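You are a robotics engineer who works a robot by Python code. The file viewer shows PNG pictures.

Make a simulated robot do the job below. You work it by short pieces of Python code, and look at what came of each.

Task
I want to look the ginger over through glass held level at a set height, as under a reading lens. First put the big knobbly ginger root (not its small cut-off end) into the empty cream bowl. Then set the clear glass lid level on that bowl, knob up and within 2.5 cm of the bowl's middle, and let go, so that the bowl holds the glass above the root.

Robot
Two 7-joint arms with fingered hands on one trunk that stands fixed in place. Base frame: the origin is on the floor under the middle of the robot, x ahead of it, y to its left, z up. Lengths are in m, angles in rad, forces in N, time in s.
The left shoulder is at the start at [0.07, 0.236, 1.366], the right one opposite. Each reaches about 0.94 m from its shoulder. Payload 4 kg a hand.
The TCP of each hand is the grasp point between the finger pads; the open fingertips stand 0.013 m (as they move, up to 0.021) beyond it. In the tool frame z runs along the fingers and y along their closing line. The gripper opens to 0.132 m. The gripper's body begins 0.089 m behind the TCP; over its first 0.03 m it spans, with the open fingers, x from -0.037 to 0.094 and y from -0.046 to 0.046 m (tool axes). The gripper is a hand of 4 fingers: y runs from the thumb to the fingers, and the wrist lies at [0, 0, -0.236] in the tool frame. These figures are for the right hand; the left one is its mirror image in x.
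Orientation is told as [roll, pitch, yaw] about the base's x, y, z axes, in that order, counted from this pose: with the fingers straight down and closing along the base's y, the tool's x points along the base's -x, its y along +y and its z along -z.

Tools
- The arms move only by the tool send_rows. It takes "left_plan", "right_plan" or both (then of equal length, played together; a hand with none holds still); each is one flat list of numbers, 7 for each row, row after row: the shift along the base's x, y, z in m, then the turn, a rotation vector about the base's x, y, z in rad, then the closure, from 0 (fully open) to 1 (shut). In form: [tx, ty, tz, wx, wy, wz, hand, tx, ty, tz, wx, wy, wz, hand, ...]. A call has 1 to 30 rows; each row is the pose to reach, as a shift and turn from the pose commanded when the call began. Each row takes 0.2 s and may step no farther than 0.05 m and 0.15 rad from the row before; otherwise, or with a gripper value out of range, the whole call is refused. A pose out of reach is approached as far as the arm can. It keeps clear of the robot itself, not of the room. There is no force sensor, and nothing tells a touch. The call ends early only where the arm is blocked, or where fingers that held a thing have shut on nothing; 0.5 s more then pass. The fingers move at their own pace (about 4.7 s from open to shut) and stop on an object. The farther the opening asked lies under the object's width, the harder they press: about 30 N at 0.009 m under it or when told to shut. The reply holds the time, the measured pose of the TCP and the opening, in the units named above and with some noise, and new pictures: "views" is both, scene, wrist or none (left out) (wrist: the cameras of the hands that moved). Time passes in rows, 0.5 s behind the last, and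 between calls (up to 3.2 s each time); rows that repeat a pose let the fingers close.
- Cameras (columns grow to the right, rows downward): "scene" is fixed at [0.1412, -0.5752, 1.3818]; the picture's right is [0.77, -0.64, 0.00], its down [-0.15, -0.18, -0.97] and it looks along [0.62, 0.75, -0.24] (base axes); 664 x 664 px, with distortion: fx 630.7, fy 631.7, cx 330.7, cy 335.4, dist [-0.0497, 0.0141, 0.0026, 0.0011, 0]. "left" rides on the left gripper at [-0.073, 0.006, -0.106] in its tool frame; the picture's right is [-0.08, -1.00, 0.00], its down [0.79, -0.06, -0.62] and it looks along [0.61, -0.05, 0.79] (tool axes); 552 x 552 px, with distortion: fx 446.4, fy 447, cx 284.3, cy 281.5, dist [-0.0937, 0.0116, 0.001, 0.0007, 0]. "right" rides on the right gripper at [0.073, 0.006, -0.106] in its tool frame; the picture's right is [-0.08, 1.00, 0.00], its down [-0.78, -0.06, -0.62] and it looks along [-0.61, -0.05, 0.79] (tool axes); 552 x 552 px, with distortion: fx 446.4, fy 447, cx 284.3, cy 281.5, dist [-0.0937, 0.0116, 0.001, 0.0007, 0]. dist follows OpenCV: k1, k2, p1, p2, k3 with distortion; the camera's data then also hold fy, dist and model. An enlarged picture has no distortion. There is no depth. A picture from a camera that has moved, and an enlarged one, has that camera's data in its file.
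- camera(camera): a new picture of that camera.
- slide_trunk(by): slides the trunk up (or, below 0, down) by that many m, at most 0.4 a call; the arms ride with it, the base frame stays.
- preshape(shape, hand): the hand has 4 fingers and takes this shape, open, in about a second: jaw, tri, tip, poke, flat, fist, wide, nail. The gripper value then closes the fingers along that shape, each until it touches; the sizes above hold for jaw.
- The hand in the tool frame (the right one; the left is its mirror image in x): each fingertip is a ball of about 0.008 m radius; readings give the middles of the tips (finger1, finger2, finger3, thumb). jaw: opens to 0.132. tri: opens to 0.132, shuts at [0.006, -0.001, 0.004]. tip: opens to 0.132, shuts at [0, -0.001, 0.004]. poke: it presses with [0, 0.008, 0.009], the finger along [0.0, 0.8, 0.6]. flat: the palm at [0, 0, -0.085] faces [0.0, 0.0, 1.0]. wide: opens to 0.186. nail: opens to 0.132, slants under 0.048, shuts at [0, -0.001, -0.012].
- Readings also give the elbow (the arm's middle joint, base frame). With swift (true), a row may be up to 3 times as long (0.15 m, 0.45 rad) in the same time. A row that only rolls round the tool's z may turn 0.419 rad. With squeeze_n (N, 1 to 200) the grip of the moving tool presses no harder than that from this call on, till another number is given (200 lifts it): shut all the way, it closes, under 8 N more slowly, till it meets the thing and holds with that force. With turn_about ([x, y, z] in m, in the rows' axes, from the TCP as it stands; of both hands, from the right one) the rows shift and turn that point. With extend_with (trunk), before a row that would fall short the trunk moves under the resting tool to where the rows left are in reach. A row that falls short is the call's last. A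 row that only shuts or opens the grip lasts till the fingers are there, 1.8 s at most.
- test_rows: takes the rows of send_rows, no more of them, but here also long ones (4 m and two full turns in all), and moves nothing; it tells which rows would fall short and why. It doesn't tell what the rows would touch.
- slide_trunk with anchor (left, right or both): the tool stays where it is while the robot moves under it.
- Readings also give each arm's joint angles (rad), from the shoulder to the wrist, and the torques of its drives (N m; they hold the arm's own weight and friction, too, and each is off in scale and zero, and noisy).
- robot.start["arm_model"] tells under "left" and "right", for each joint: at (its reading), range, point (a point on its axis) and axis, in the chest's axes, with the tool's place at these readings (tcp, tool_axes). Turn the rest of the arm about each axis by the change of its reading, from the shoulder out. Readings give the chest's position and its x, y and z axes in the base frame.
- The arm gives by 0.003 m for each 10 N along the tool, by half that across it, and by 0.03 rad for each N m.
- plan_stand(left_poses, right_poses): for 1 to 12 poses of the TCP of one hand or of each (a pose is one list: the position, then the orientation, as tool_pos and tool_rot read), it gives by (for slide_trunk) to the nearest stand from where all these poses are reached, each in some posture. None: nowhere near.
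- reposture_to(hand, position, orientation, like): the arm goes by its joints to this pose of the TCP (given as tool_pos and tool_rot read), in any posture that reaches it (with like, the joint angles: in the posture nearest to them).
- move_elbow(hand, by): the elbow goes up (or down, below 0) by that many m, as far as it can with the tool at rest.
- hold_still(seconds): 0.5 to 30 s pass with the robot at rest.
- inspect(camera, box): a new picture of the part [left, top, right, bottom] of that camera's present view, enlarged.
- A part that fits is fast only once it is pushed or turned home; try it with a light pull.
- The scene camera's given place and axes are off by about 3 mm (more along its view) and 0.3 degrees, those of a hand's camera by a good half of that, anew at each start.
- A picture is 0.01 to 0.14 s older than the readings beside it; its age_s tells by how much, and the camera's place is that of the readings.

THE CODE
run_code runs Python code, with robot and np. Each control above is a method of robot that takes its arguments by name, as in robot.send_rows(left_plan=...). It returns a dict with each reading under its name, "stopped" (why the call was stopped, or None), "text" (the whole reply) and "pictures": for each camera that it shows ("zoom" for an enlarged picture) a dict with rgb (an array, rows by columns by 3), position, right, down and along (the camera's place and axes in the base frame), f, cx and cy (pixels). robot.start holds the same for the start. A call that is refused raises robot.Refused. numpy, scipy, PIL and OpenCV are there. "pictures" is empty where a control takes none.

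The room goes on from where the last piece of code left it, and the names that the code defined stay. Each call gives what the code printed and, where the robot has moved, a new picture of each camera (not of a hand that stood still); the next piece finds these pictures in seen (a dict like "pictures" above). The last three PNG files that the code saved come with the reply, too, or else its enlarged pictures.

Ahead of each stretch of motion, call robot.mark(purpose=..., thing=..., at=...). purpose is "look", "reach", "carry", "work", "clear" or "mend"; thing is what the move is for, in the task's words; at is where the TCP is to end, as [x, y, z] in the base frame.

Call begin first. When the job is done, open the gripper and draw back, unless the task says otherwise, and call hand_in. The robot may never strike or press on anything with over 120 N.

Request:
begin()

```text
The code runs in /workdir/runs/start0.
clock: 0.0
left_tool_pos: [0.4179, 0.2466, 1.2989]
left_tool_rot: [0.0, 0.002, -0.001]
left_gripper_width: 0.1316
left_shape: jaw
left_fingertips: [[-0.0234, 0.0741, 0.0047], [-0.0003, 0.0737, 0.0048], [0.0227, 0.0741, 0.0048], [-0.0001, -0.0759, 0.0041]]
left_joint angles: [-0.208, 2.557, 0.595, 2.129, -1.052, 0.866, -1.916]
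left_joint torques: [10.53, 4.3, 4.95, -5.68, 0.08, -0.1, -0.05]
left_elbow: [0.1581, 0.41, 1.6543]
right_tool_pos: [0.3784, -0.1613, 1.3323]
right_tool_rot: [0.001, 0.0, -0.001]
right_gripper_width: 0.1319
right_shape: jaw
right_fingertips: [[0.0232, 0.0742, 0.0047], [-0.0003, 0.0738, 0.0053], [-0.0229, 0.0743, 0.0044], [0.0002, -0.0743, 0.0044]]
right_joint angles: [-0.33, 2.557, 1.023, 2.159, -1.208, 0.944, 1.463]
right_joint torques: [10.04, 3.97, 4.52, -6.55, 0.06, 0.06, -0.01]
right_elbow: [0.1835, -0.4014, 1.6483]
trunk travel left (down, up): [-0.845, 0.095]
chest position: [0.0038, 0.0002, 1.3658]
chest axes: [[1.0, -0.0002, -0.0024], [0.0002, 1.0, -0.0002], [0.0024, 0.0002, 1.0]]
at 0 s; pictures: scene, right, left
```

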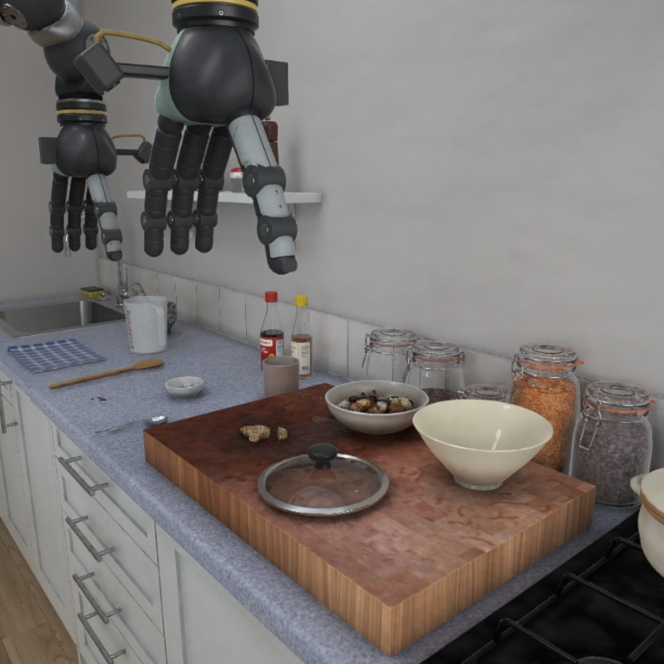

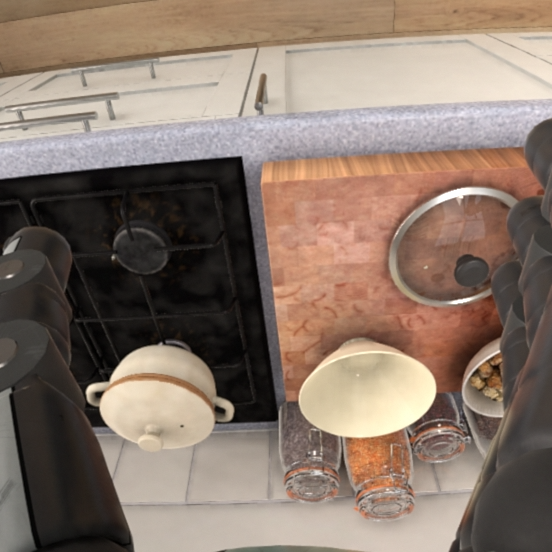

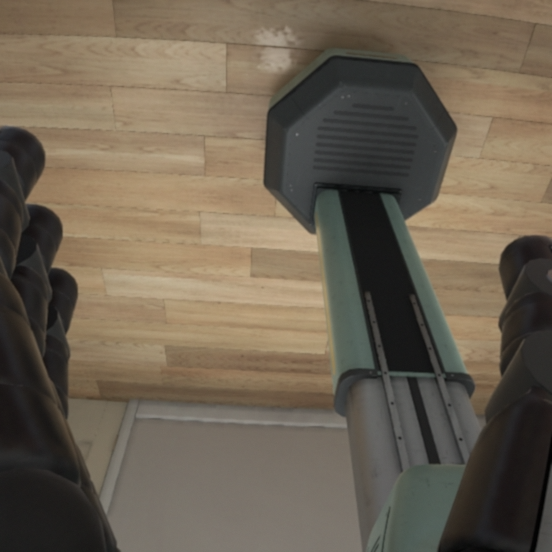

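```python
import numpy as np, cv2
from PIL import Image
print(robot.start.keys())
for k,p in robot.start['pictures'].items():
    print(k,{a:b for a,b in p.items() if a!='rgb'})
print(robot.start['arm_model'])
z1=robot.inspect(camera='scene',box=[215,385,325,495])
z2=robot.inspect(camera='scene',box=[245,400,405,560])
z3=robot.inspect(camera='scene',box=[400,360,570,530])
print(z1['text'])
print({a:b for a,b in z1['pictures']['zoom'].items() if a!='rgb'})
```

```text
dict_keys(['stopped', 'text', 'clock', 'left_tool_pos', 'left_tool_rot', 'left_gripper_width', 'left_shape', 'left_fingertips', 'left_joint angles', 'left_joint torques', 'left_elbow', 'right_tool_pos', 'right_tool_rot', 'right_gripper_width', 'right_shape', 'right_fingertips', 'right_joint angles', 'right_joint torques', 'right_elbow', 'trunk travel left (down, up)', 'chest position', 'chest axes', 'pictures', 'arm_model'])
scene {'position': array([ 0.1412, -0.5752,  1.3818]), 'right': array([ 0.7679, -0.6406,  0.    ]), 'down': array([-0.1542, -0.1848, -0.9706]), 'along': array([ 0.6218,  0.7453, -0.2407]), 'f': 630.7, 'cx': 330.7, 'cy': 335.4, 'fy': 631.7, 'dist': array([-0.0497,  0.0141,  0.0026,  0.0011,  0.    ]), 'model': 'radial', 'age_s': 0.108}
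right {'position': array([ 0.3041, -0.1567,  1.4398]), 'right': array([0.0795, 0.9969, 0.0015]), 'down': array([ 0.7861, -0.0637,  0.6149]), 'along': array([ 0.613 , -0.0477, -0.7886]), 'f': 446.4, 'cx': 284.3, 'cy': 281.5, 'fy': 447.0, 'dist': array([-0.0937,  0.0116,  0.001 ,  0.0007,  0.    ]), 'model': 'radial', 'age_s': 0.093}
left {'position': array([0.4918, 0.2521, 1.4054]), 'right': array([ 7.780e-02, -9.969e-01,  6.000e-04]), 'down': array([-0.7846, -0.0608,  0.6169]), 'along': array([-0.6151, -0.0485, -0.787 ]), 'f': 446.4, 'cx': 284.3, 'cy': 281.5, 'fy': 447.0, 'dist': array([-0.0937,  0.0116,  0.001 ,  0.0007,  0.    ]), 'model': 'radial', 'age_s': 0.12}
{'left': {'at': [-0.20682, 2.55691, 0.59481, 2.13, -1.05191, 0.86516, -1.91707], 'range': [[-1.15192, 2.96706], [-0.40143, 2.56563], [-2.56563, 2.56563], [0.03491, 2.51327], [-1.46608, 1.46608], [-2.00713, 2.00713], [-3.00197, 3.00197]], 'point': [[0.0668, 0.162, 0.0005], [0.0668, 0.2352, 0.0005], [0.0844, 0.2927, 0.0856], [0.153, 0.4122, 0.2884], [0.3544, 0.2261, 0.2229], [0.4108, 0.2464, 0.1722], [0.411, 0.2464, 0.1172]], 'axis': [[0.0, -1.0, -0.0002], [0.9792, 0.0, -0.2031], [-0.1694, -0.5517, -0.8166], [0.4558, 0.6909, -0.5613], [-0.6072, -0.2198, -0.7636], [-0.3391, 0.9407, -0.0011], [-0.0038, -0.0002, 1.0]], 'slides': [False, False, False, False, False, False, False], 'tcp': [0.4117, 0.2464, -0.0641], 'tool_axes': [[-1.0, 0.0004, -0.0038], [0.0004, 1.0, 0.0002], [0.0038, 0.0002, -1.0]]}, 'right': {'at': [-0.32987, 2.55708, 1.02294, 2.1588, -1.20777, 0.94352, 1.46276], 'range': [[-1.15192, 2.96706], [-0.40143, 2.56563], [-2.56563, 2.56563], [0.03491, 2.51327], [-1.46608, 1.46608], [-2.00713, 2.00713], [-3.00197, 3.00197]], 'point': [[0.0668, -0.1626, 0.0004], [0.0668, -0.2358, 0.0004], [0.0947, -0.2933,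 0.0827], [0.1802, -0.4052, 0.2834], [0.307, -0.1555, 0.2511], [0.3703, -0.1623, 0.2052], [0.3705, -0.1622, 0.1502]], 'axis': [[0.0, -1.0, -0.0002], [-0.9468, -0.0001, 0.3217], [0.2683, -0.552, 0.7895], [-0.7158, 0.4342, 0.5468], [0.5808, -0.0644, 0.8115], [0.1081, 0.9941, 0.0015], [0.0033, 0.0012, -1.0]], 'slides': [False, False, False, False, False, False, False], 'tcp': [0.3711, -0.162, -0.0311], 'tool_axes': [[-1.0, 0.0003, -0.0033], [0.0003, 1.0, 0.0012], [0.0033, 0.0012, -1.0]]}}
6.01 times; it has an f, cx and cy of its own
{'position': array([ 0.1412, -0.5752,  1.3818]), 'right': array([ 0.7679, -0.6406,  0.    ]), 'down': array([-0.1542, -0.1848, -0.9706]), 'along': array([ 0.6218,  0.7453, -0.2407]), 'f': 3791.7, 'cx': 698.4, 'cy': -297.1, 'age_s': 0.108}
at 0 s; pictures: 002_zoom.png, 003_zoom.png, 004_zoom.png
```

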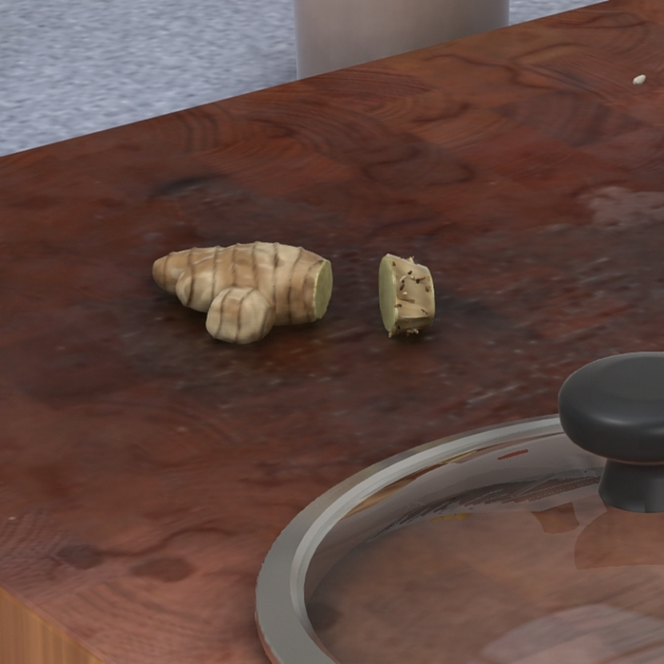

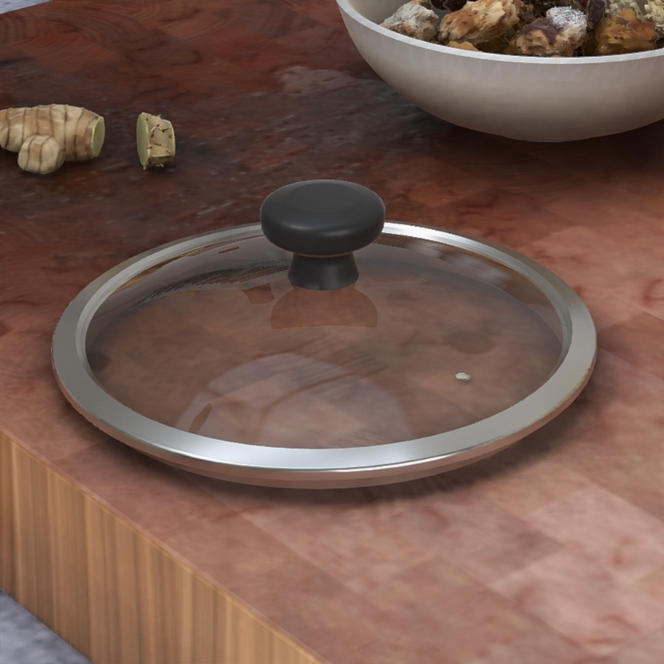

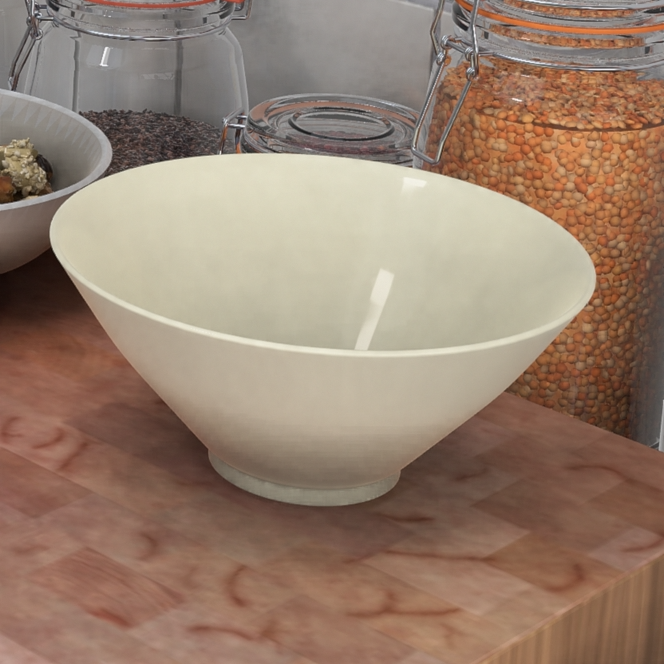

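```python
r1=robot.inspect(camera='right',box=[380,170,540,330])
r2=robot.inspect(camera='right',box=[285,305,455,475])
r3=robot.inspect(camera='right',box=[230,130,552,452])
```

```text
at 0 s; pictures: 005_zoom.png, 006_zoom.png, 007_zoom.png
```

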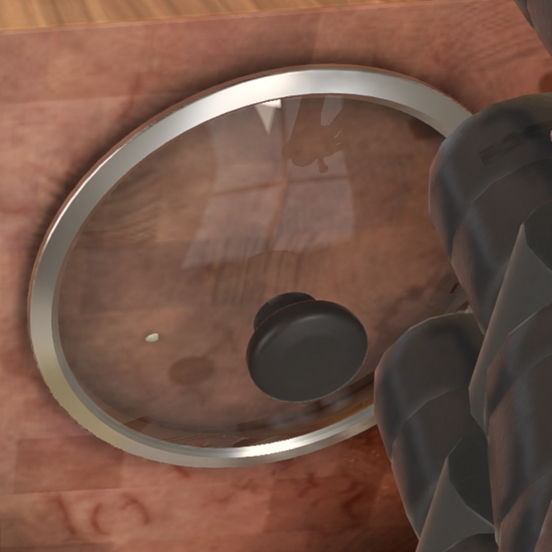

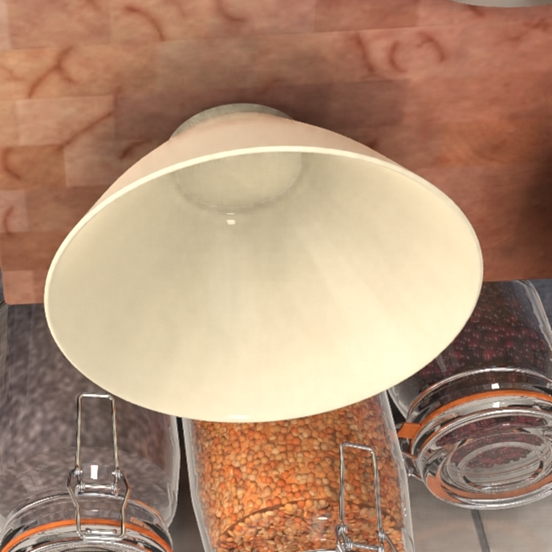

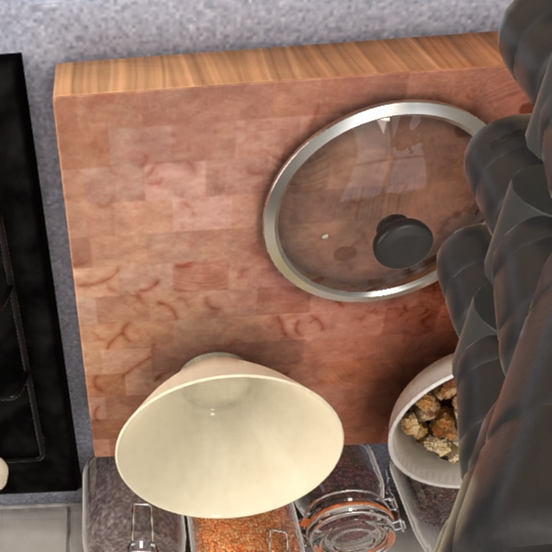

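```python
from scipy.optimize import least_squares
from scipy.spatial.transform import Rotation as Rot
def P(r): return r['pictures']['zoom']
def ray(p,u,v):
    fy=p.get('fy',p['f'])
    if 'dist' in p and p['dist'] is not None:
        K=np.array([[p['f'],0,p['cx']],[0,fy,p['cy']],[0,0,1]])
        x,y=cv2.undistortPoints(np.array([[[u,v]]],float),K,np.array(p['dist'],float))[0,0]
    else:
        x,y=(u-p['cx'])/p['f'],(v-p['cy'])/fy
    d=np.array(p['along'])+x*np.array(p['right'])+y*np.array(p['down'])
    return np.array(p['position']),d/np.linalg.norm(d)
def proj(p,X):
    X=np.atleast_2d(X)-p['position']
    M=np.array([p['right'],p['down'],p['along']])
    c=X@M.T
    fy=p.get('fy',p['f'])
    K=np.array([[p['f'],0,p['cx']],[0,fy,p['cy']],[0,0,1]])
    d=np.array(p['dist'],float) if 'dist' in p else np.zeros(5)
    return cv2.projectPoints(c.astype(float),np.zeros(3),np.zeros(3),K,d)[0][:,0]
def tri(*obs):
    A=np.zeros((3,3));b=np.zeros(3);rs=[]
    for p,u,v in obs:
        o,d=ray(p,u,v);M=np.eye(3)-np.outer(d,d);A+=M;b+=M@o;rs.append((o,M))
    X=np.linalg.solve(A,b)
    return X.round(4),[round(float(np.linalg.norm(M@(X-o))),4) for o,M in rs]
def onz(p,u,v,z):
    o,d=ray(p,u,v);return o+d*(z-o[2])/d[2]
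S=robot.start['pictures']['scene'];Rr=robot.start['pictures']['right']
print('crumb',tri((P(z2),462,376),(P(r1),152,338)))
print('knob top',tri((P(z2),322,203),(P(r1),309,357)))
print('corner',tri((S,391,607),(P(r3),54,97)))
def fitc(obs,x0):
    def res(x):
        out=[]
        for p,pts in obs:
            for u,v in pts:
                t=np.linspace(0,2*np.pi,1440)
                C=np.c_[x[0]+x[3]*np.cos(t),x[1]+x[3]*np.sin(t),x[2]+0*t]
                q=proj(p,C);d=np.linalg.norm(q-[u,v],axis=1);i=d.argmin()
                a=q[i];b=q[(i+1)%1439];e=(b-a)/np.linalg.norm(b-a)
                out.append(e[0]*(v-a[1])-e[1]*(u-a[0]))
        return np.array(out)
    r=least_squares(res,x0,diff_step=1e-4);return r.x.round(4),r.fun.round(1)
print('bowl',fitc([(P(z3),[(50,235),(596,275),(270,153),(370,356),(150,165),(200,335),(500,193),(520,339),(100,296)]),(P(r2),[(44,298),(483,265),(280,146),(240,422),(130,181),(400,166),(100,388),(400,381)])],[.75,-.1,1.07,.09]))
print('lid',fitc([(P(z2),[(52,348),(597,335),(320,473),(150,449),(500,438),(180,241),(480,243)]),(P(r1),[(30,305),(330,68),(230,467),(140,130),(80,425),(440,93)])],[.53,0.03,.98,.09]))
```

```text
crumb (array([0.6643, 0.0014, 0.9704]), [0.0029, 0.0029])
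knob top (array([0.6351, 0.039 , 1.0267]), [0.0035, 0.0035])
corner (array([ 0.5267, -0.2008,  0.9725]), [0.0035, 0.0035])
bowl (array([ 0.8194, -0.0832,  1.0561,  0.0952]), array([-9.2,  3.3,  2.4, -2.5, -0.9, -1.8,  4.6, -1.7, -3.6, -3.3,  3.8,
        5.5, -3. ,  6.4,  6.9, -4.2, -1.6]))
lid (array([0.6344, 0.0379, 0.9819, 0.0901]), array([-13. ,  10.4,  -3.9,  -3.8,  -3. ,  -3.1,   2.6,  -4.9,   8.3,
        -3.8,   4.7,  -5.7,   9.4]))
at 0 s; pictures: none, as the robot has not moved
```

```python
for n,(u,v,z) in dict(tip=(153,271,.983),cut=(322,291,.983),lobe=(240,316,.981),lobe2=(198,288,.983),end=(408,295,.984)).items():
    print(n,onz(P(z1),u,v,z).round(4))
AM=robot.start['arm_model']
R0=np.diag([-1.,1,-1])
def fk(h,q,chest=np.array([0.0038,0.0002,1.3658])):
    m=AM[h];R=np.eye(3);t=np.zeros(3);pts=[]
    for i in range(7):
        a=np.array(m['axis'][i]);a=a/np.linalg.norm(a);p=np.array(m['point'][i])
        pts.append(R@p+t+chest)
        Ri=Rot.from_rotvec(a*(q[i]-m['at'][i])).as_matrix()
        t=R@(p-Ri@p)+t;R=R@Ri
    return R@np.array(m['tcp'])+t+chest,R@np.array(m['tool_axes']).T,np.array(pts)
for e in [0.035,0.2,0.4,0.6,0.8,1.0,1.2]:
    q=list(AM['right']['at']);q[3]=e
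    p,R,pts=fk('right',q);print(e,np.linalg.norm(pts[5]-pts[1]).round(4))
def ori(yaw,tilt,az):
    # yaw about vertical, then lean the fingers toward azimuth az by tilt (deg)
    a=np.radians(az)
    return Rot.from_rotvec(np.radians(tilt)*np.array([np.sin(a),-np.cos(a),0]))*Rot.from_euler('z',yaw,degrees=True)
for h,az in (('right',11),('left',-23)):
  for yaw in (az,az+180):
    for t in (0,15,20,25,30,35,40):
        o=ori(yaw,t,az).as_euler('xyz').tolist()
        r=robot.plan_stand(**{h+'_poses':[[0.82,-0.083,1.01]+o,[0.82,-0.083,1.12]+o]})
        print(h,yaw,t,r['text'][:150])
h1=robot.inspect(camera='scene',box=[30,0,330,300])
```

```text
tip [0.6455 0.2611 0.983 ]
cut [0.6729 0.2201 0.983 ]
lobe [0.6492 0.224  0.981 ]
lobe2 [0.6485 0.2432 0.983 ]
end [0.6877 0.2011 0.984 ]
0.035 0.6605
0.2 0.6625
0.4 0.6589
0.6 0.6489
0.8 0.6325
1.0 0.6099
1.2 0.5814
right 11 0 by: None
right 11 15 by: None
right 11 20 by: None
right 11 25 by: -0.1
right 11 30 by: -0.1
right 11 35 by: -0.1
right 11 40 by: -0.1
right 191 0 by: None
right 191 15 by: None
right 191 20 by: None
right 191 25 by: -0.1
right 191 30 by: -0.1
right 191 35 by: -0.1
right 191 40 by: -0.1
left -23 0 by: None
left -23 15 by: None
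left -23 20 by: None
left -23 25 by: None
left -23 30 by: None
left -23 35 by: None
left -23 40 by: -0.1
left 157 0 by: None
left 157 15 by: None
left 157 20 by: None
left 157 25 by: None
left 157 30 by: None
left 157 35 by: None
left 157 40 by: -0.1
at 0 s; pictures: scene, 036_zoom.png
```

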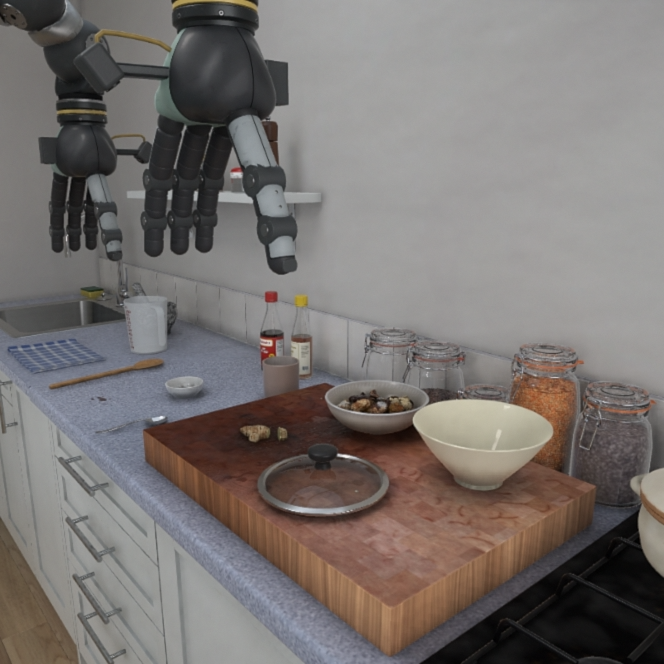

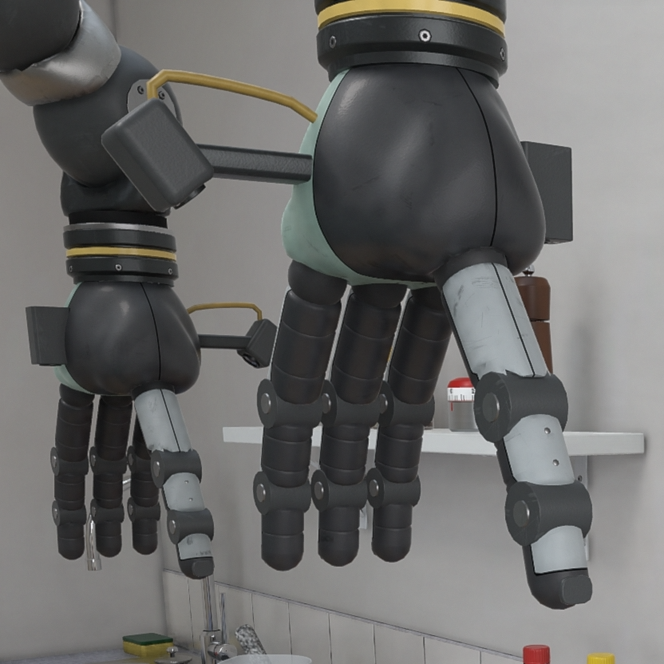

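```python
robot.mark(purpose='reach',thing='big knobbly ginger root',at=[0.657,0.237,0.988])
r=robot.slide_trunk(by=-0.14)
print(r['text'])
cmd={h:[np.array(r[h+'_tool_pos']),Rot.from_euler('xyz',r[h+'_tool_rot']),0.0] for h in ('left','right')}
from scipy.interpolate import PchipInterpolator
def rows(h,wps,step=0.035,astep=0.11,n=None,ease=True):
    p0,r0,g0=cmd[h]
    K=[np.r_[0,0,0,0,0,0,g0]]+[np.r_[np.array(p)-p0,(r*r0.inv()).as_rotvec(),g] for p,r,g in wps]
    K=np.array(K,float)
    d=np.diff(K,axis=0);L=np.maximum(np.maximum(np.linalg.norm(d[:,:3],axis=1)/step,np.linalg.norm(d[:,3:6],axis=1)/astep),0.3)
    s=np.r_[0,np.cumsum(L)]
    f=PchipInterpolator(s,K)
    if n is None: n=int(min(30,max(2,np.ceil(s[-1]*1.3))))
    t=np.arange(1,n+1)/n
    if ease: t=0.4*t+0.6*(3*t*t-2*t**3)
    return f(t*s[-1])
def go(h,wps,views='none',test=False,extra={},**k):
    R_=rows(h,wps,**k);a={h+'_plan':[float(x) for x in R_.ravel()]}
    if test: return robot.test_rows(**a)
    r=robot.send_rows(**a,**({} if views=='none' else {'views':views}),**extra)
    cmd[h]=[np.array(wps[-1][0],float),wps[-1][1],wps[-1][2]]
    return r
print(go('left',[([0.657,0.237,1.08],ori(-56,0,0),0.4)],test=True)['text'])
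r4=robot.inspect(camera='right',box=[280,340,492,552])
```

```text
clock: 2.3
left_tool_pos: [0.4171, 0.2473, 1.1597]
left_tool_rot: [0.0, 0.002, -0.003]
left_gripper_width: 0.1316
left_shape: jaw
left_fingertips: [[-0.0234, 0.0741, 0.0047], [-0.0003, 0.0737, 0.0048], [0.0227, 0.0741, 0.0048], [-0.0001, -0.0759, 0.0041]]
left_joint angles: [-0.206, 2.557, 0.595, 2.131, -1.051, 0.867, -1.918]
left_joint torques: [10.2, 3.96, 4.7, -5.77, 0.19, -0.2, -0.02]
left_elbow: [0.154, 0.4143, 1.5158]
right_tool_pos: [0.3766, -0.1605, 1.1932]
right_tool_rot: [0.001, 0.0, -0.001]
right_gripper_width: 0.1319
right_shape: jaw
right_fingertips: [[0.0232, 0.0742, 0.0047], [-0.0003, 0.0738, 0.0053], [-0.0229, 0.0743, 0.0044], [0.0002, -0.0743, 0.0044]]
right_joint angles: [-0.328, 2.56, 1.021, 2.155, -1.206, 0.946, 1.461]
right_joint torques: [9.66, 3.37, 4.07, -6.49, 0.05, -0.03, -0.03]
right_elbow: [0.1823, -0.4038, 1.5078]
trunk travel left (down, up): [-0.705, 0.235]
chest position: [0.0026, -0.0002, 1.2251]
chest axes: [[1.0, 0.0, -0.0021], [0.0, 1.0, -0.0002], [0.0021, 0.0002, 1.0]]
left hand would fall short: row 7, 8, 9, 10, 11, 12 (row 7: joint 2, 5 at its end (1 is at the shoulder); short by 0.01 m and 0.035 rad; another posture of the arm reaches the last pose; with extend_with the robot looks for a place from which the rows are in reach)
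left fingertips at the last pose, as now bent (base frame): [[0.731, 0.259, 1.075], [0.718, 0.278, 1.075], [0.705, 0.297, 1.075], [0.594, 0.194, 1.076]]
at 2 s; pictures: scene, right, left, 040_zoom.png
```

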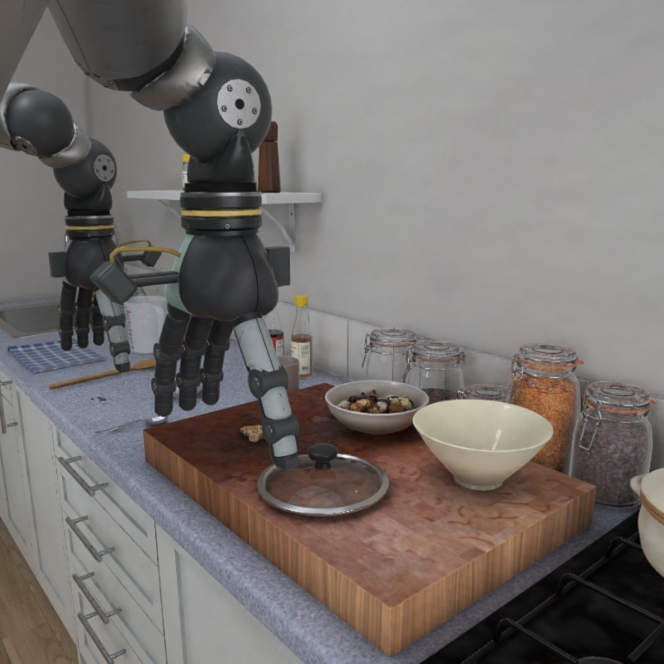

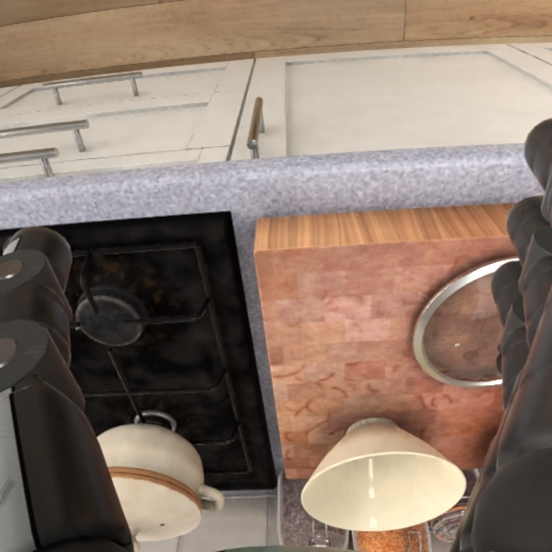

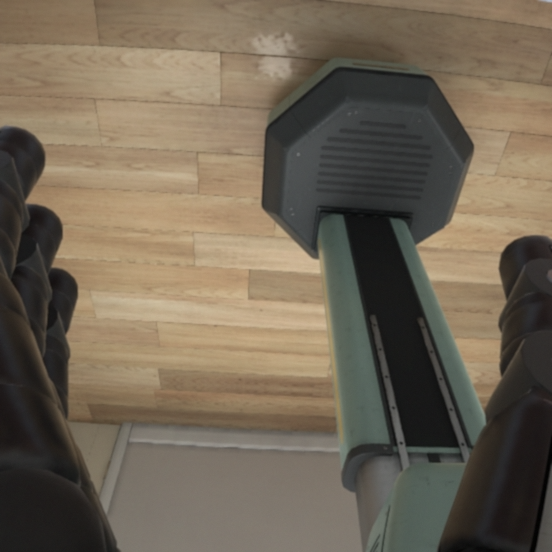

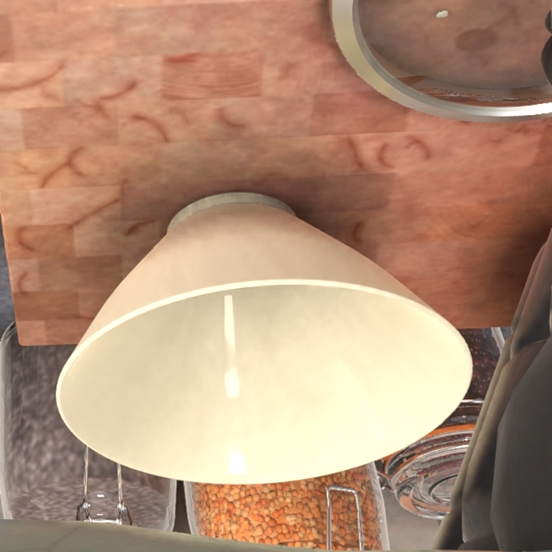

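```python
R2=seen['right'];last=r
CH=np.array(r['chest position'])
def ik(h,p,o,q0,chest=None,w=0.002,margin=0.02):
    chest=CH if chest is None else chest
    rg=np.array(AM[h]['range']);Rt=o.as_matrix()@R0;q0=np.clip(q0,rg[:,0]+margin+1e-4,rg[:,1]-margin-1e-4)
    def res(q):
        P_,R_,_=fk(h,q,chest)
        return np.r_[P_-p,0.3*Rot.from_matrix(R_@Rt.T).as_rotvec(),w*(q-q0)]
    s=least_squares(res,q0,bounds=(rg[:,0]+margin,rg[:,1]-margin),max_nfev=60)
    return s.x,np.linalg.norm(s.fun[:6])
rng=np.random.default_rng(0)
def sols(h,p,o,n=16,chest=None):
    rg=np.array(AM[h]['range']);out=[]
    for i in range(n):
        q,e=ik(h,np.array(p),o,rng.uniform(rg[:,0],rg[:,1]),chest)
        if e<0.002: out.append(q)
    for q in sorted(out,key=lambda q:(q[5]>0,q[4])): print('  ',q.round(2),fk(h,q,CH if chest is None else chest)[2][3].round(2))
print('ginger');sols('left',[0.657,0.237,0.988],ori(-56,0,0))
print('bowl');sols('left',[0.82,-0.083,1.02],ori(-23,43,-23))
print('lid');sols('right',[0.635,0.038,1.02],ori(11,31,11))
print('lid on bowl');sols('right',[0.82,-0.083,1.09],ori(11,31,11))
```

```text
ginger
   [ 1.88  0.39 -2.    1.06 -1.45  0.4   2.79] [0.39 0.34 1.32]
   [ 2.12 -0.27  2.55  1.25  0.94  0.75 -1.93] [0.37 0.16 1.38]
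   [ 2.12 -0.27  2.55  1.24  0.94  0.75 -1.93] [0.37 0.16 1.38]
   [ 1.89 -0.38  2.03  1.06  1.43  0.42 -1.62] [0.39 0.13 1.32]
bowl
   [ 1.38 -0.05 -0.96  0.73 -0.94 -0.68  2.98] [0.41 0.19 1.18]
   [ 1.39 -0.05 -0.96  0.73 -0.94 -0.68  2.98] [0.41 0.19 1.18]
   [ 1.54 -0.03 -1.37  0.74 -0.94 -0.38 -2.98] [0.42 0.19 1.22]
   [ 1.19 -0.13 -0.53  0.82 -0.76 -1.03  2.52] [0.4  0.17 1.12]
   [ 1.05 -0.24 -0.31  0.93 -0.4  -1.2   2.02] [0.37 0.14 1.08]
   [ 1.04 -0.25 -0.29  0.94 -0.34 -1.21  1.96] [0.37 0.14 1.08]
   [ 0.99 -0.38 -0.18  0.96  0.15 -1.24  1.4 ] [0.35 0.1  1.08]
   [ 0.99 -0.38 -0.18  0.96  0.15 -1.24  1.4 ] [0.35 0.1  1.08]
   [ 1.89 -0.13 -2.31  0.89 -0.55  0.17 -2.21] [0.4  0.17 1.31]
   [ 1.95 -0.18 -2.49  0.92 -0.41  0.23 -2.04] [0.39 0.15 1.33]
lid
   [ 1.68  0.18 -1.49  1.52 -1.45 -0.39  1.12] [ 0.41 -0.27  1.27]
   [ 1.8   0.17 -1.65  1.55 -1.33 -0.28  1.18] [ 0.41 -0.27  1.3 ]
   [ 0.83 -0.07 -0.79  1.66  0.72 -1.93 -1.63] [ 0.34 -0.19  1.01]
   [ 2.31 -0.07 -2.37  1.67 -0.65  0.12  1.56] [ 0.34 -0.19  1.44]
   [ 2.33 -0.09 -2.4   1.67 -0.61  0.13  1.58] [ 0.34 -0.18  1.45]
lid on bowl
   [ 1.53  0.02 -0.55  0.51 -1.3  -0.99 -0.16] [ 0.42 -0.23  1.24]
   [ 1.8   0.07 -1.6   0.58 -1.24 -0.04  0.33] [ 0.41 -0.23  1.3 ]
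   [ 1.15 -0.18 -0.08  1.01 -0.07 -1.63 -1.5 ] [ 0.39 -0.17  1.12]
   [ 1.96  0.06 -2.12  0.78 -0.98  0.35  0.69] [ 0.4  -0.23  1.34]
   [ 2.11 -0.   -2.55  0.94 -0.59  0.55  1.07] [ 0.38 -0.22  1.38]
at 2 s; pictures: none, as the robot has not moved
```

```python
qn=np.array([2.1,0.0,-2.45,1.1,-0.6,0.5,-2.0])
for t,az in ((0,0),(10,-56),(15,-56),(20,-56),(30,-56)):
    for z in (1.12,0.988):
        q,e=ik('left',np.array([0.657,0.237,z]),ori(-56,t,az),qn);print('g',t,z,q.round(2),round(e,4))
for yaw in (-23,0):
  for t in (34,36,38,40,42):
    for p in ([0.82,-0.083,1.015],[0.79,-0.07,1.09]):
        q,e=ik('left',np.array(p),ori(yaw,t,-23),qn);print('b',yaw,t,p[2],q.round(2),round(e,4))
qr=np.array([2.1,0.0,-2.45,1.1,-0.6,0.5,1.2])
for t in (22,24,26,28,30):
    for z in (1.09,1.125):
        q,e=ik('right',np.array([0.82,-0.083,z]),ori(11,t,11),qr);print('r',t,z,q.round(2),round(e,4))
```

```text
g 0 1.12 [ 2.41  0.29 -2.55  1.42 -0.94  0.81 -2.98] 0.0528
g 0 0.988 [ 2.18  0.3  -2.55  1.4  -0.86  0.64 -2.98] 0.0322
g 10 1.12 [ 2.42  0.4  -2.55  1.45 -0.82  0.79 -2.98] 0.0325
g 10 0.988 [ 2.2   0.43 -2.55  1.47 -0.72  0.6  -2.98] 0.0202
g 15 1.12 [ 2.43  0.46 -2.55  1.47 -0.76  0.78 -2.98] 0.0241
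g 15 0.988 [ 2.21  0.49 -2.55  1.51 -0.65  0.56 -2.98] 0.0173
g 20 1.12 [ 2.44  0.52 -2.55  1.5  -0.69  0.75 -2.98] 0.0173
g 20 0.988 [ 2.22  0.56 -2.55  1.55 -0.58  0.53 -2.98] 0.0166
g 30 1.12 [ 2.45  0.66 -2.55  1.57 -0.56  0.69 -2.98] 0.0092
g 30 0.988 [ 2.21  0.69 -2.55  1.62 -0.44  0.46 -2.98] 0.0209
b -23 34 1.015 [ 1.86 -0.29 -2.55  0.62 -0.51  0.54 -2.1 ] 0.0001
b -23 34 1.09 [ 2.09 -0.18 -2.46  0.91 -0.54  0.51 -2.06] 0.0
b -23 36 1.015 [ 1.89 -0.26 -2.54  0.71 -0.47  0.47 -2.07] 0.0
b -23 36 1.09 [ 2.1  -0.16 -2.44  0.97 -0.53  0.44 -2.05] 0.0
b -23 38 1.015 [ 1.91 -0.23 -2.51  0.78 -0.46  0.39 -2.07] 0.0
b -23 38 1.09 [ 2.11 -0.13 -2.43  1.02 -0.52  0.38 -2.05] 0.0
b -23 40 1.015 [ 1.92 -0.21 -2.49  0.84 -0.45  0.32 -2.06] 0.0
b -23 40 1.09 [ 2.12 -0.11 -2.42  1.07 -0.51  0.31 -2.04] 0.0
b -23 42 1.015 [ 1.93 -0.18 -2.48  0.9  -0.43  0.25 -2.06] 0.0
b -23 42 1.09 [ 2.13 -0.09 -2.41  1.11 -0.49  0.25 -2.03] 0.0
b 0 34 1.015 [ 1.84 -0.28 -2.48  0.59 -0.57  0.53 -1.78] 0.0
b 0 34 1.09 [ 2.06 -0.16 -2.35  0.87 -0.66  0.47 -1.77] 0.0
b 0 36 1.015 [ 1.86 -0.24 -2.43  0.67 -0.57  0.43 -1.79] 0.0
b 0 36 1.09 [ 2.07 -0.13 -2.33  0.94 -0.64  0.4  -1.76] 0.0
b 0 38 1.015 [ 1.87 -0.21 -2.39  0.75 -0.56  0.35 -1.79] 0.0
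b 0 38 1.09 [ 2.07 -0.1  -2.32  1.   -0.63  0.34 -1.75] 0.0
b 0 40 1.015 [ 1.88 -0.18 -2.37  0.82 -0.54  0.28 -1.78] 0.0
b 0 40 1.09 [ 2.08 -0.08 -2.31  1.05 -0.61  0.27 -1.73] 0.0
b 0 42 1.015 [ 1.89 -0.15 -2.36  0.87 -0.52  0.21 -1.77] 0.0
b 0 42 1.09 [ 2.08 -0.06 -2.3   1.1  -0.59  0.21 -1.72] 0.0
r 22 1.09 [ 1.91 -0.17 -2.55  0.39 -0.92  0.88  0.74] 0.0043
r 22 1.125 [ 1.96 -0.17 -2.55  0.4  -0.94  0.91  0.73] 0.0099
r 24 1.09 [ 1.98 -0.12 -2.55  0.57 -0.8   0.81  0.87] 0.0001
r 24 1.125 [ 1.96 -0.17 -2.55  0.41 -0.92  0.9   0.74] 0.0025
r 26 1.09 [ 2.03 -0.07 -2.55  0.72 -0.71  0.72  0.96] 0.0
r 26 1.125 [ 2.05 -0.1  -2.55  0.63 -0.78  0.8   0.9 ] 0.0001
r 28 1.09 [ 2.07 -0.04 -2.55  0.82 -0.65  0.65  1.02] 0.0
r 28 1.125 [ 2.1  -0.06 -2.55  0.76 -0.7   0.72  0.98] 0.0
r 30 1.09 [ 2.09 -0.02 -2.55  0.9  -0.61  0.58  1.06] 0.0
r 30 1.125 [ 2.13 -0.03 -2.55  0.85 -0.65  0.65  1.03] 0.0
at 2 s; pictures: none, as the robot has not moved
```

```python
for yaw in (-50,-45,-40,-35,-30,-20):
  for t in (-10,0,10,20):
    o=ori(yaw,t,yaw)
    a=[ik('left',np.array([0.657,0.237,z]),o,qn) for z in (1.09,0.988)]
    print(yaw,t,a[0][0].round(2),round(a[0][1],3),'|',a[1][0].round(2),round(a[1][1],3))
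```

```text
-50 -10 [ 2.31  0.19 -2.55  1.33 -1.09  0.82 -2.98] 0.057 | [ 2.12  0.19 -2.55  1.27 -1.03  0.72 -2.98] 0.037
-50 0 [ 2.33  0.28 -2.55  1.35 -0.97  0.81 -2.98] 0.03 | [ 2.15  0.29 -2.55  1.32 -0.9   0.7  -2.98] 0.014
-50 10 [ 2.35  0.39 -2.55  1.39 -0.84  0.78 -2.98] 0.008 | [ 2.19  0.43 -2.55  1.42 -0.75  0.62 -2.97] 0.0
-50 20 [ 2.39  0.54 -2.55  1.51 -0.69  0.69 -2.94] 0.0 | [ 2.22  0.58 -2.55  1.55 -0.6   0.51 -2.94] 0.0
-45 -10 [ 2.28  0.18 -2.55  1.26 -1.13  0.85 -2.98] 0.048 | [ 2.09  0.18 -2.55  1.2  -1.08  0.77 -2.98] 0.028
-45 0 [ 2.3   0.26 -2.55  1.28 -1.02  0.85 -2.98] 0.018 | [ 2.12  0.27 -2.55  1.24 -0.94  0.75 -2.98] 0.0
-45 10 [ 2.35  0.39 -2.55  1.37 -0.86  0.79 -2.93] 0.0 | [ 2.19  0.43 -2.55  1.44 -0.75  0.6  -2.87] 0.0
-45 20 [ 2.4   0.54 -2.55  1.54 -0.7   0.65 -2.85] 0.0 | [ 2.23  0.58 -2.55  1.58 -0.6   0.46 -2.85] 0.0
-40 -10 [ 2.25  0.17 -2.55  1.19 -1.19  0.89 -2.98] 0.041 | [ 2.06  0.16 -2.55  1.11 -1.13  0.81 -2.98] 0.019
-40 0 [ 2.27  0.24 -2.55  1.2  -1.08  0.89 -2.98] 0.008 | [ 2.12  0.27 -2.55  1.24 -0.94  0.75 -2.89] 0.0
-40 10 [ 2.35  0.39 -2.55  1.39 -0.86  0.77 -2.84] 0.0 | [ 2.2   0.43 -2.55  1.45 -0.75  0.58 -2.78] 0.0
-40 20 [ 2.41  0.54 -2.55  1.56 -0.7   0.61 -2.75] 0.0 | [ 2.23  0.57 -2.55  1.6  -0.61  0.42 -2.75] 0.0
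-35 -10 [ 2.22  0.15 -2.55  1.12 -1.25  0.92 -2.98] 0.034 | [ 2.02  0.14 -2.55  1.03 -1.19  0.85 -2.98] 0.012
-35 0 [ 2.24  0.22 -2.55  1.13 -1.14  0.92 -2.97] 0.0 | [ 2.12  0.27 -2.55  1.24 -0.94  0.75 -2.8 ] 0.0
-35 10 [ 2.36  0.38 -2.55  1.4  -0.87  0.75 -2.74] 0.0 | [ 2.2   0.42 -2.55  1.46 -0.75  0.57 -2.69] 0.0
-35 20 [ 2.42  0.53 -2.55  1.58 -0.71  0.58 -2.66] 0.0 | [ 2.24  0.57 -2.55  1.62 -0.62  0.39 -2.66] 0.0
-30 -10 [ 2.19  0.14 -2.55  1.04 -1.31  0.95 -2.98] 0.029 | [ 1.99  0.12 -2.55  0.94 -1.25  0.89 -2.98] 0.007
-30 0 [ 2.24  0.22 -2.55  1.13 -1.14  0.92 -2.88] 0.0 | [ 2.12  0.27 -2.55  1.24 -0.94  0.75 -2.72] 0.0
-30 10 [ 2.36  0.38 -2.55  1.41 -0.87  0.74 -2.65] 0.0 | [ 2.2   0.42 -2.55  1.47 -0.76  0.55 -2.59] 0.0
-30 20 [ 2.43  0.53 -2.55  1.6  -0.72  0.55 -2.56] 0.0 | [ 2.25  0.56 -2.55  1.64 -0.63  0.35 -2.56] 0.0
-20 -10 [ 2.13  0.1  -2.55  0.89 -1.44  1.   -2.98] 0.022 | [ 1.92  0.07 -2.55  0.76 -1.38  0.96 -2.98] 0.001
-20 0 [ 2.24  0.22 -2.55  1.13 -1.14  0.92 -2.71] 0.0 | [ 2.12  0.27 -2.55  1.24 -0.94  0.75 -2.54] 0.0
-20 10 [ 2.37  0.37 -2.55  1.42 -0.88  0.71 -2.47] 0.0 | [ 2.21  0.41 -2.55  1.48 -0.77  0.52 -2.41] 0.0
-20 20 [ 2.44  0.5  -2.55  1.62 -0.74  0.49 -2.37] 0.0 | [ 2.26  0.53 -2.55  1.67 -0.66  0.29 -2.37] 0.0
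at 2 s; pictures: none, as the robot has not moved
```

```python
ph=np.array([0.635,0.255,1.12]);oh=ori(-40,12,-40)
qh,e=ik('left',ph,oh,qn,margin=0.04);print(qh.round(2),e)
q0=np.array(last['left_joint angles'])
for s in np.linspace(0,1,11):
    p,R,pts=fk('left',q0+(qh-q0)*s,CH);print(round(s,1),p.round(2),R[:,2].round(2),pts[3].round(2),pts[5].round(2))
```

```text
[ 2.45  0.48 -2.53  1.48 -0.92  0.75 -2.87] 2.1178856689971546e-05
0.0 [0.41 0.25 1.16] [ 0. -0. -1.] [0.16 0.41 1.51] [0.41 0.25 1.4 ]
0.1 [0.43 0.33 1.19] [ 0.15 -0.19 -0.97] [0.08 0.48 1.48] [0.39 0.38 1.42]
0.2 [0.43 0.39 1.19] [ 0.28 -0.39 -0.88] [0.04 0.53 1.41] [0.36 0.48 1.4 ]
0.3 [0.44 0.41 1.16] [ 0.35 -0.57 -0.75] [0.03 0.56 1.34] [0.36 0.54 1.33]
0.4 [0.47 0.39 1.12] [ 0.34 -0.72 -0.61] [0.06 0.58 1.27] [0.39 0.55 1.26]
0.5 [0.5  0.33 1.09] [ 0.25 -0.82 -0.52] [0.12 0.58 1.22] [0.44 0.52 1.21]
0.6 [0.53 0.25 1.07] [ 0.12 -0.85 -0.5 ] [0.19 0.56 1.21] [0.5  0.46 1.19]
0.7 [0.55 0.19 1.06] [-0.   -0.81 -0.59] [0.25 0.53 1.24] [0.55 0.38 1.19]
0.8 [0.57 0.16 1.05] [-0.06 -0.67 -0.74] [0.3  0.49 1.3 ] [0.58 0.32 1.22]
0.9 [0.6  0.18 1.06] [-0.   -0.44 -0.9 ] [0.31 0.44 1.37] [0.6  0.29 1.27]
1.0 [0.64 0.25 1.12] [ 0.16 -0.13 -0.98] [0.29 0.38 1.45] [0.6  0.29 1.35]
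at 2 s; pictures: none, as the robot has not moved
```

```python
ph=np.array([0.61,0.27,1.19]);oh=ori(-36,16,-30)
qh,e=ik('left',ph,oh,qn,margin=0.04);print(qh.round(2),e)
tips=np.array(last['left_fingertips']+[[-0.09,0,-0.1]])
for s in np.linspace(0,1,11):
    p,R,pts=fk('left',q0+(qh-q0)*s,CH);print(round(s,1),p.round(2),(p+tips@R.T)[:,2].min().round(3),pts[3].round(2))
```

```text
[ 2.63  0.54 -2.53  1.56 -0.98  0.76 -2.82] 2.2811634517573336e-05
0.0 [0.41 0.25 1.16] 1.156 [0.16 0.41 1.51]
0.1 [0.43 0.33 1.2 ] 1.174 [0.08 0.47 1.48]
0.2 [0.43 0.39 1.2 ] 1.156 [0.03 0.53 1.42]
0.3 [0.44 0.41 1.17] 1.118 [0.02 0.56 1.34]
0.4 [0.46 0.38 1.14] 1.078 [0.05 0.58 1.27]
0.5 [0.49 0.33 1.12] 1.052 [0.11 0.58 1.23]
0.6 [0.52 0.26 1.11] 1.042 [0.18 0.57 1.23]
0.7 [0.54 0.2  1.11] 1.042 [0.24 0.54 1.26]
0.8 [0.56 0.17 1.11] 1.053 [0.27 0.5  1.32]
0.9 [0.58 0.2  1.13] 1.092 [0.28 0.45 1.4 ]
1.0 [0.61 0.27 1.19] 1.181 [0.24 0.4  1.48]
at 2 s; pictures: none, as the robot has not moved
```

```python
robot.mark(purpose='reach',thing='big knobbly ginger root',at=ph.tolist())
r=robot.reposture_to(hand='left',position=ph.tolist(),orientation=oh.as_euler('xyz').tolist(),like=qh.tolist())
print(r['text']);last=r
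cmd['left']=[ph.copy(),oh,0.0]
```

```text
clock: 9.7
left_tool_pos: [0.6109, 0.2699, 1.1909]
left_tool_rot: [0.025, -0.278, -0.636]
left_gripper_width: 0.1317
left_shape: jaw
left_fingertips: [[-0.0234, 0.0741, 0.0047], [-0.0003, 0.0737, 0.0048], [0.0227, 0.0741, 0.0048], [-0.0001, -0.0759, 0.0041]]
left_joint angles: [2.634, 0.555, -2.512, 1.571, -0.998, 0.759, -2.826]
left_joint torques: [17.18, -6.3, 6.12, -5.63, 0.49, -0.15, -0.03]
left_elbow: [0.2386, 0.4018, 1.4781]
right_tool_pos: [0.3779, -0.1612, 1.1914]
right_tool_rot: [0.001, 0.0, -0.001]
right_gripper_width: 0.1319
right_shape: jaw
right_fingertips: [[0.0232, 0.0742, 0.0047], [-0.0003, 0.0738, 0.0053], [-0.0229, 0.0743, 0.0044], [0.0002, -0.0743, 0.0044]]
right_joint angles: [-0.326, 2.559, 1.023, 2.159, -1.208, 0.946, 1.463]
right_joint torques: [9.96, 3.68, 4.69, -6.71, 0.06, 0.08, -0.01]
right_elbow: [0.1837, -0.4045, 1.5099]
trunk travel left (down, up): [-0.705, 0.235]
chest position: [0.0045, 0.0005, 1.2251]
chest axes: [[1.0, 0.0, -0.0029], [0.0, 1.0, -0.0003], [0.0029, 0.0003, 1.0]]
at 10 s; pictures: scene, left
```

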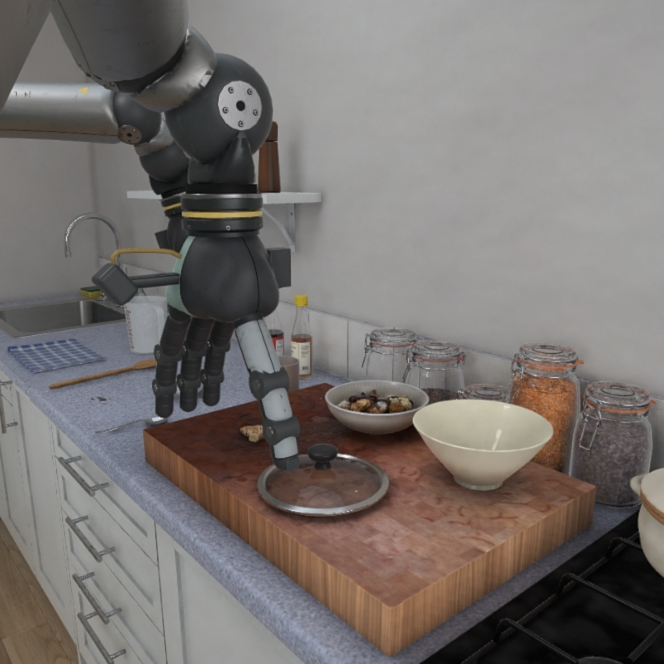

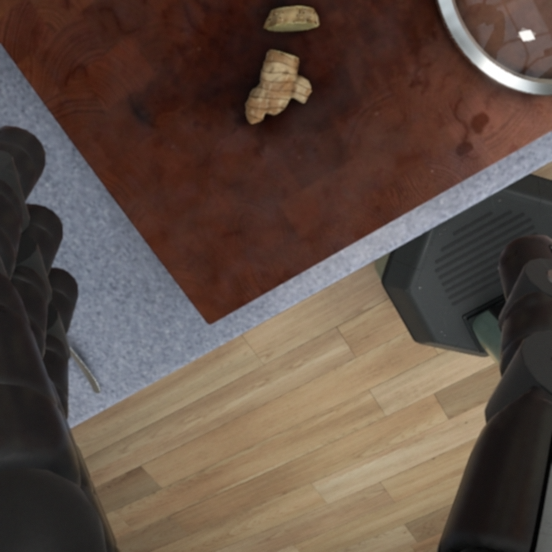

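```python
L1=seen['left']
l1=robot.inspect(camera='left',box=[210,0,350,140])
print('board corner',tri((S,144,430),(L1,209,324)))
print('tip',tri((P(z1),154,271),(L1,251,122)))
print('lobe',tri((P(z1),240,316),(L1,302,90)))
print('cut',tri((P(z1),322,291),(L1,283,52)))
def top(p,c,half,z,name,N=700,grid=0.01,marks=[]):
    g=np.linspace(half,-half,N);X,Y=np.meshgrid(c[0]+g,c[1]+g,indexing='ij')
    uv=proj(p,np.c_[X.ravel(),Y.ravel(),np.full(N*N,z)]).reshape(N,N,2).astype(np.float32)
    im=cv2.remap(p['rgb'],uv[...,0],uv[...,1],cv2.INTER_CUBIC).copy()
    px=lambda x,y:(int((c[1]+half-y)/2/half*N),int((c[0]+half-x)/2/half*N))
    o=im.copy()
    for x in np.arange(np.ceil((c[0]-half)/grid),(c[0]+half)/grid)*grid:
        v=px(x,0)[1];cv2.line(o,(0,v),(N,v),(255,255,255),1);cv2.putText(im,'%.2f'%x,(2,v-2),0,.4,(255,255,0),1)
    for y in np.arange(np.ceil((c[1]-half)/grid),(c[1]+half)/grid)*grid:
        u=px(0,y)[0];cv2.line(o,(u,0),(u,N),(255,255,255),1);cv2.putText(im,'%.2f'%y,(u+2,12),0,.4,(255,255,0),1)
    im=cv2.addWeighted(im,.8,o,.2,0)
    for x,y,rad in marks: cv2.circle(im,px(x,y),int(rad/2/half*N),(0,255,0),1)
    Image.fromarray(im).save(name)
top(L1,(0.66,0.23),0.06,0.982,'top.png')
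Image.fromarray(P(l1)['rgb']).save('l1.png')
```

```text
board corner (array([0.5328, 0.3955, 0.9715]), [0.0041, 0.0041])
tip (array([0.6507, 0.2752, 0.9771]), [0.003, 0.003])
lobe (array([0.6506, 0.2326, 0.9775]), [0.0035, 0.0035])
cut (array([0.6777, 0.2315, 0.9776]), [0.0024, 0.0024])
at 10 s; pictures: top.png, l1.png
```

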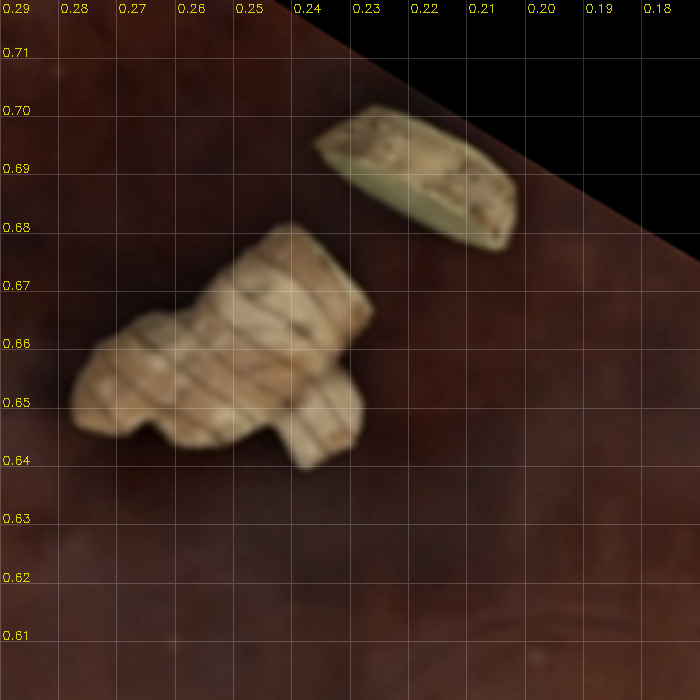

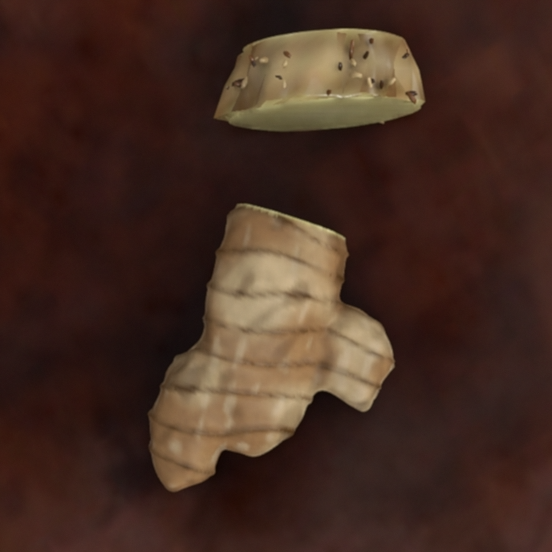

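```python
def Z(cam,u,v,h=55): return P(robot.inspect(camera=cam,box=[u-h,v-h,u+h,v+h]))
sa=Z('scene',391,607);sb=Z('scene',144,430);sc=Z('scene',596,487)
ra=Z('right',254,252,46);rc=Z('right',286,479,46);lb=Z('left',209,324,46)
def crop(p,h=110):
    n=p['rgb'].shape[0]//2;return cv2.resize(p['rgb'][n-h:n+h,n-h:n+h],None,fx=1.5,fy=1.5,interpolation=cv2.INTER_CUBIC)
Image.fromarray(np.vstack([np.hstack([crop(x) for x in (sa,sb,sc)]),np.hstack([crop(x) for x in (ra,lb,rc)])])).save('c.png')
```

```text
at 10 s; pictures: c.png
```

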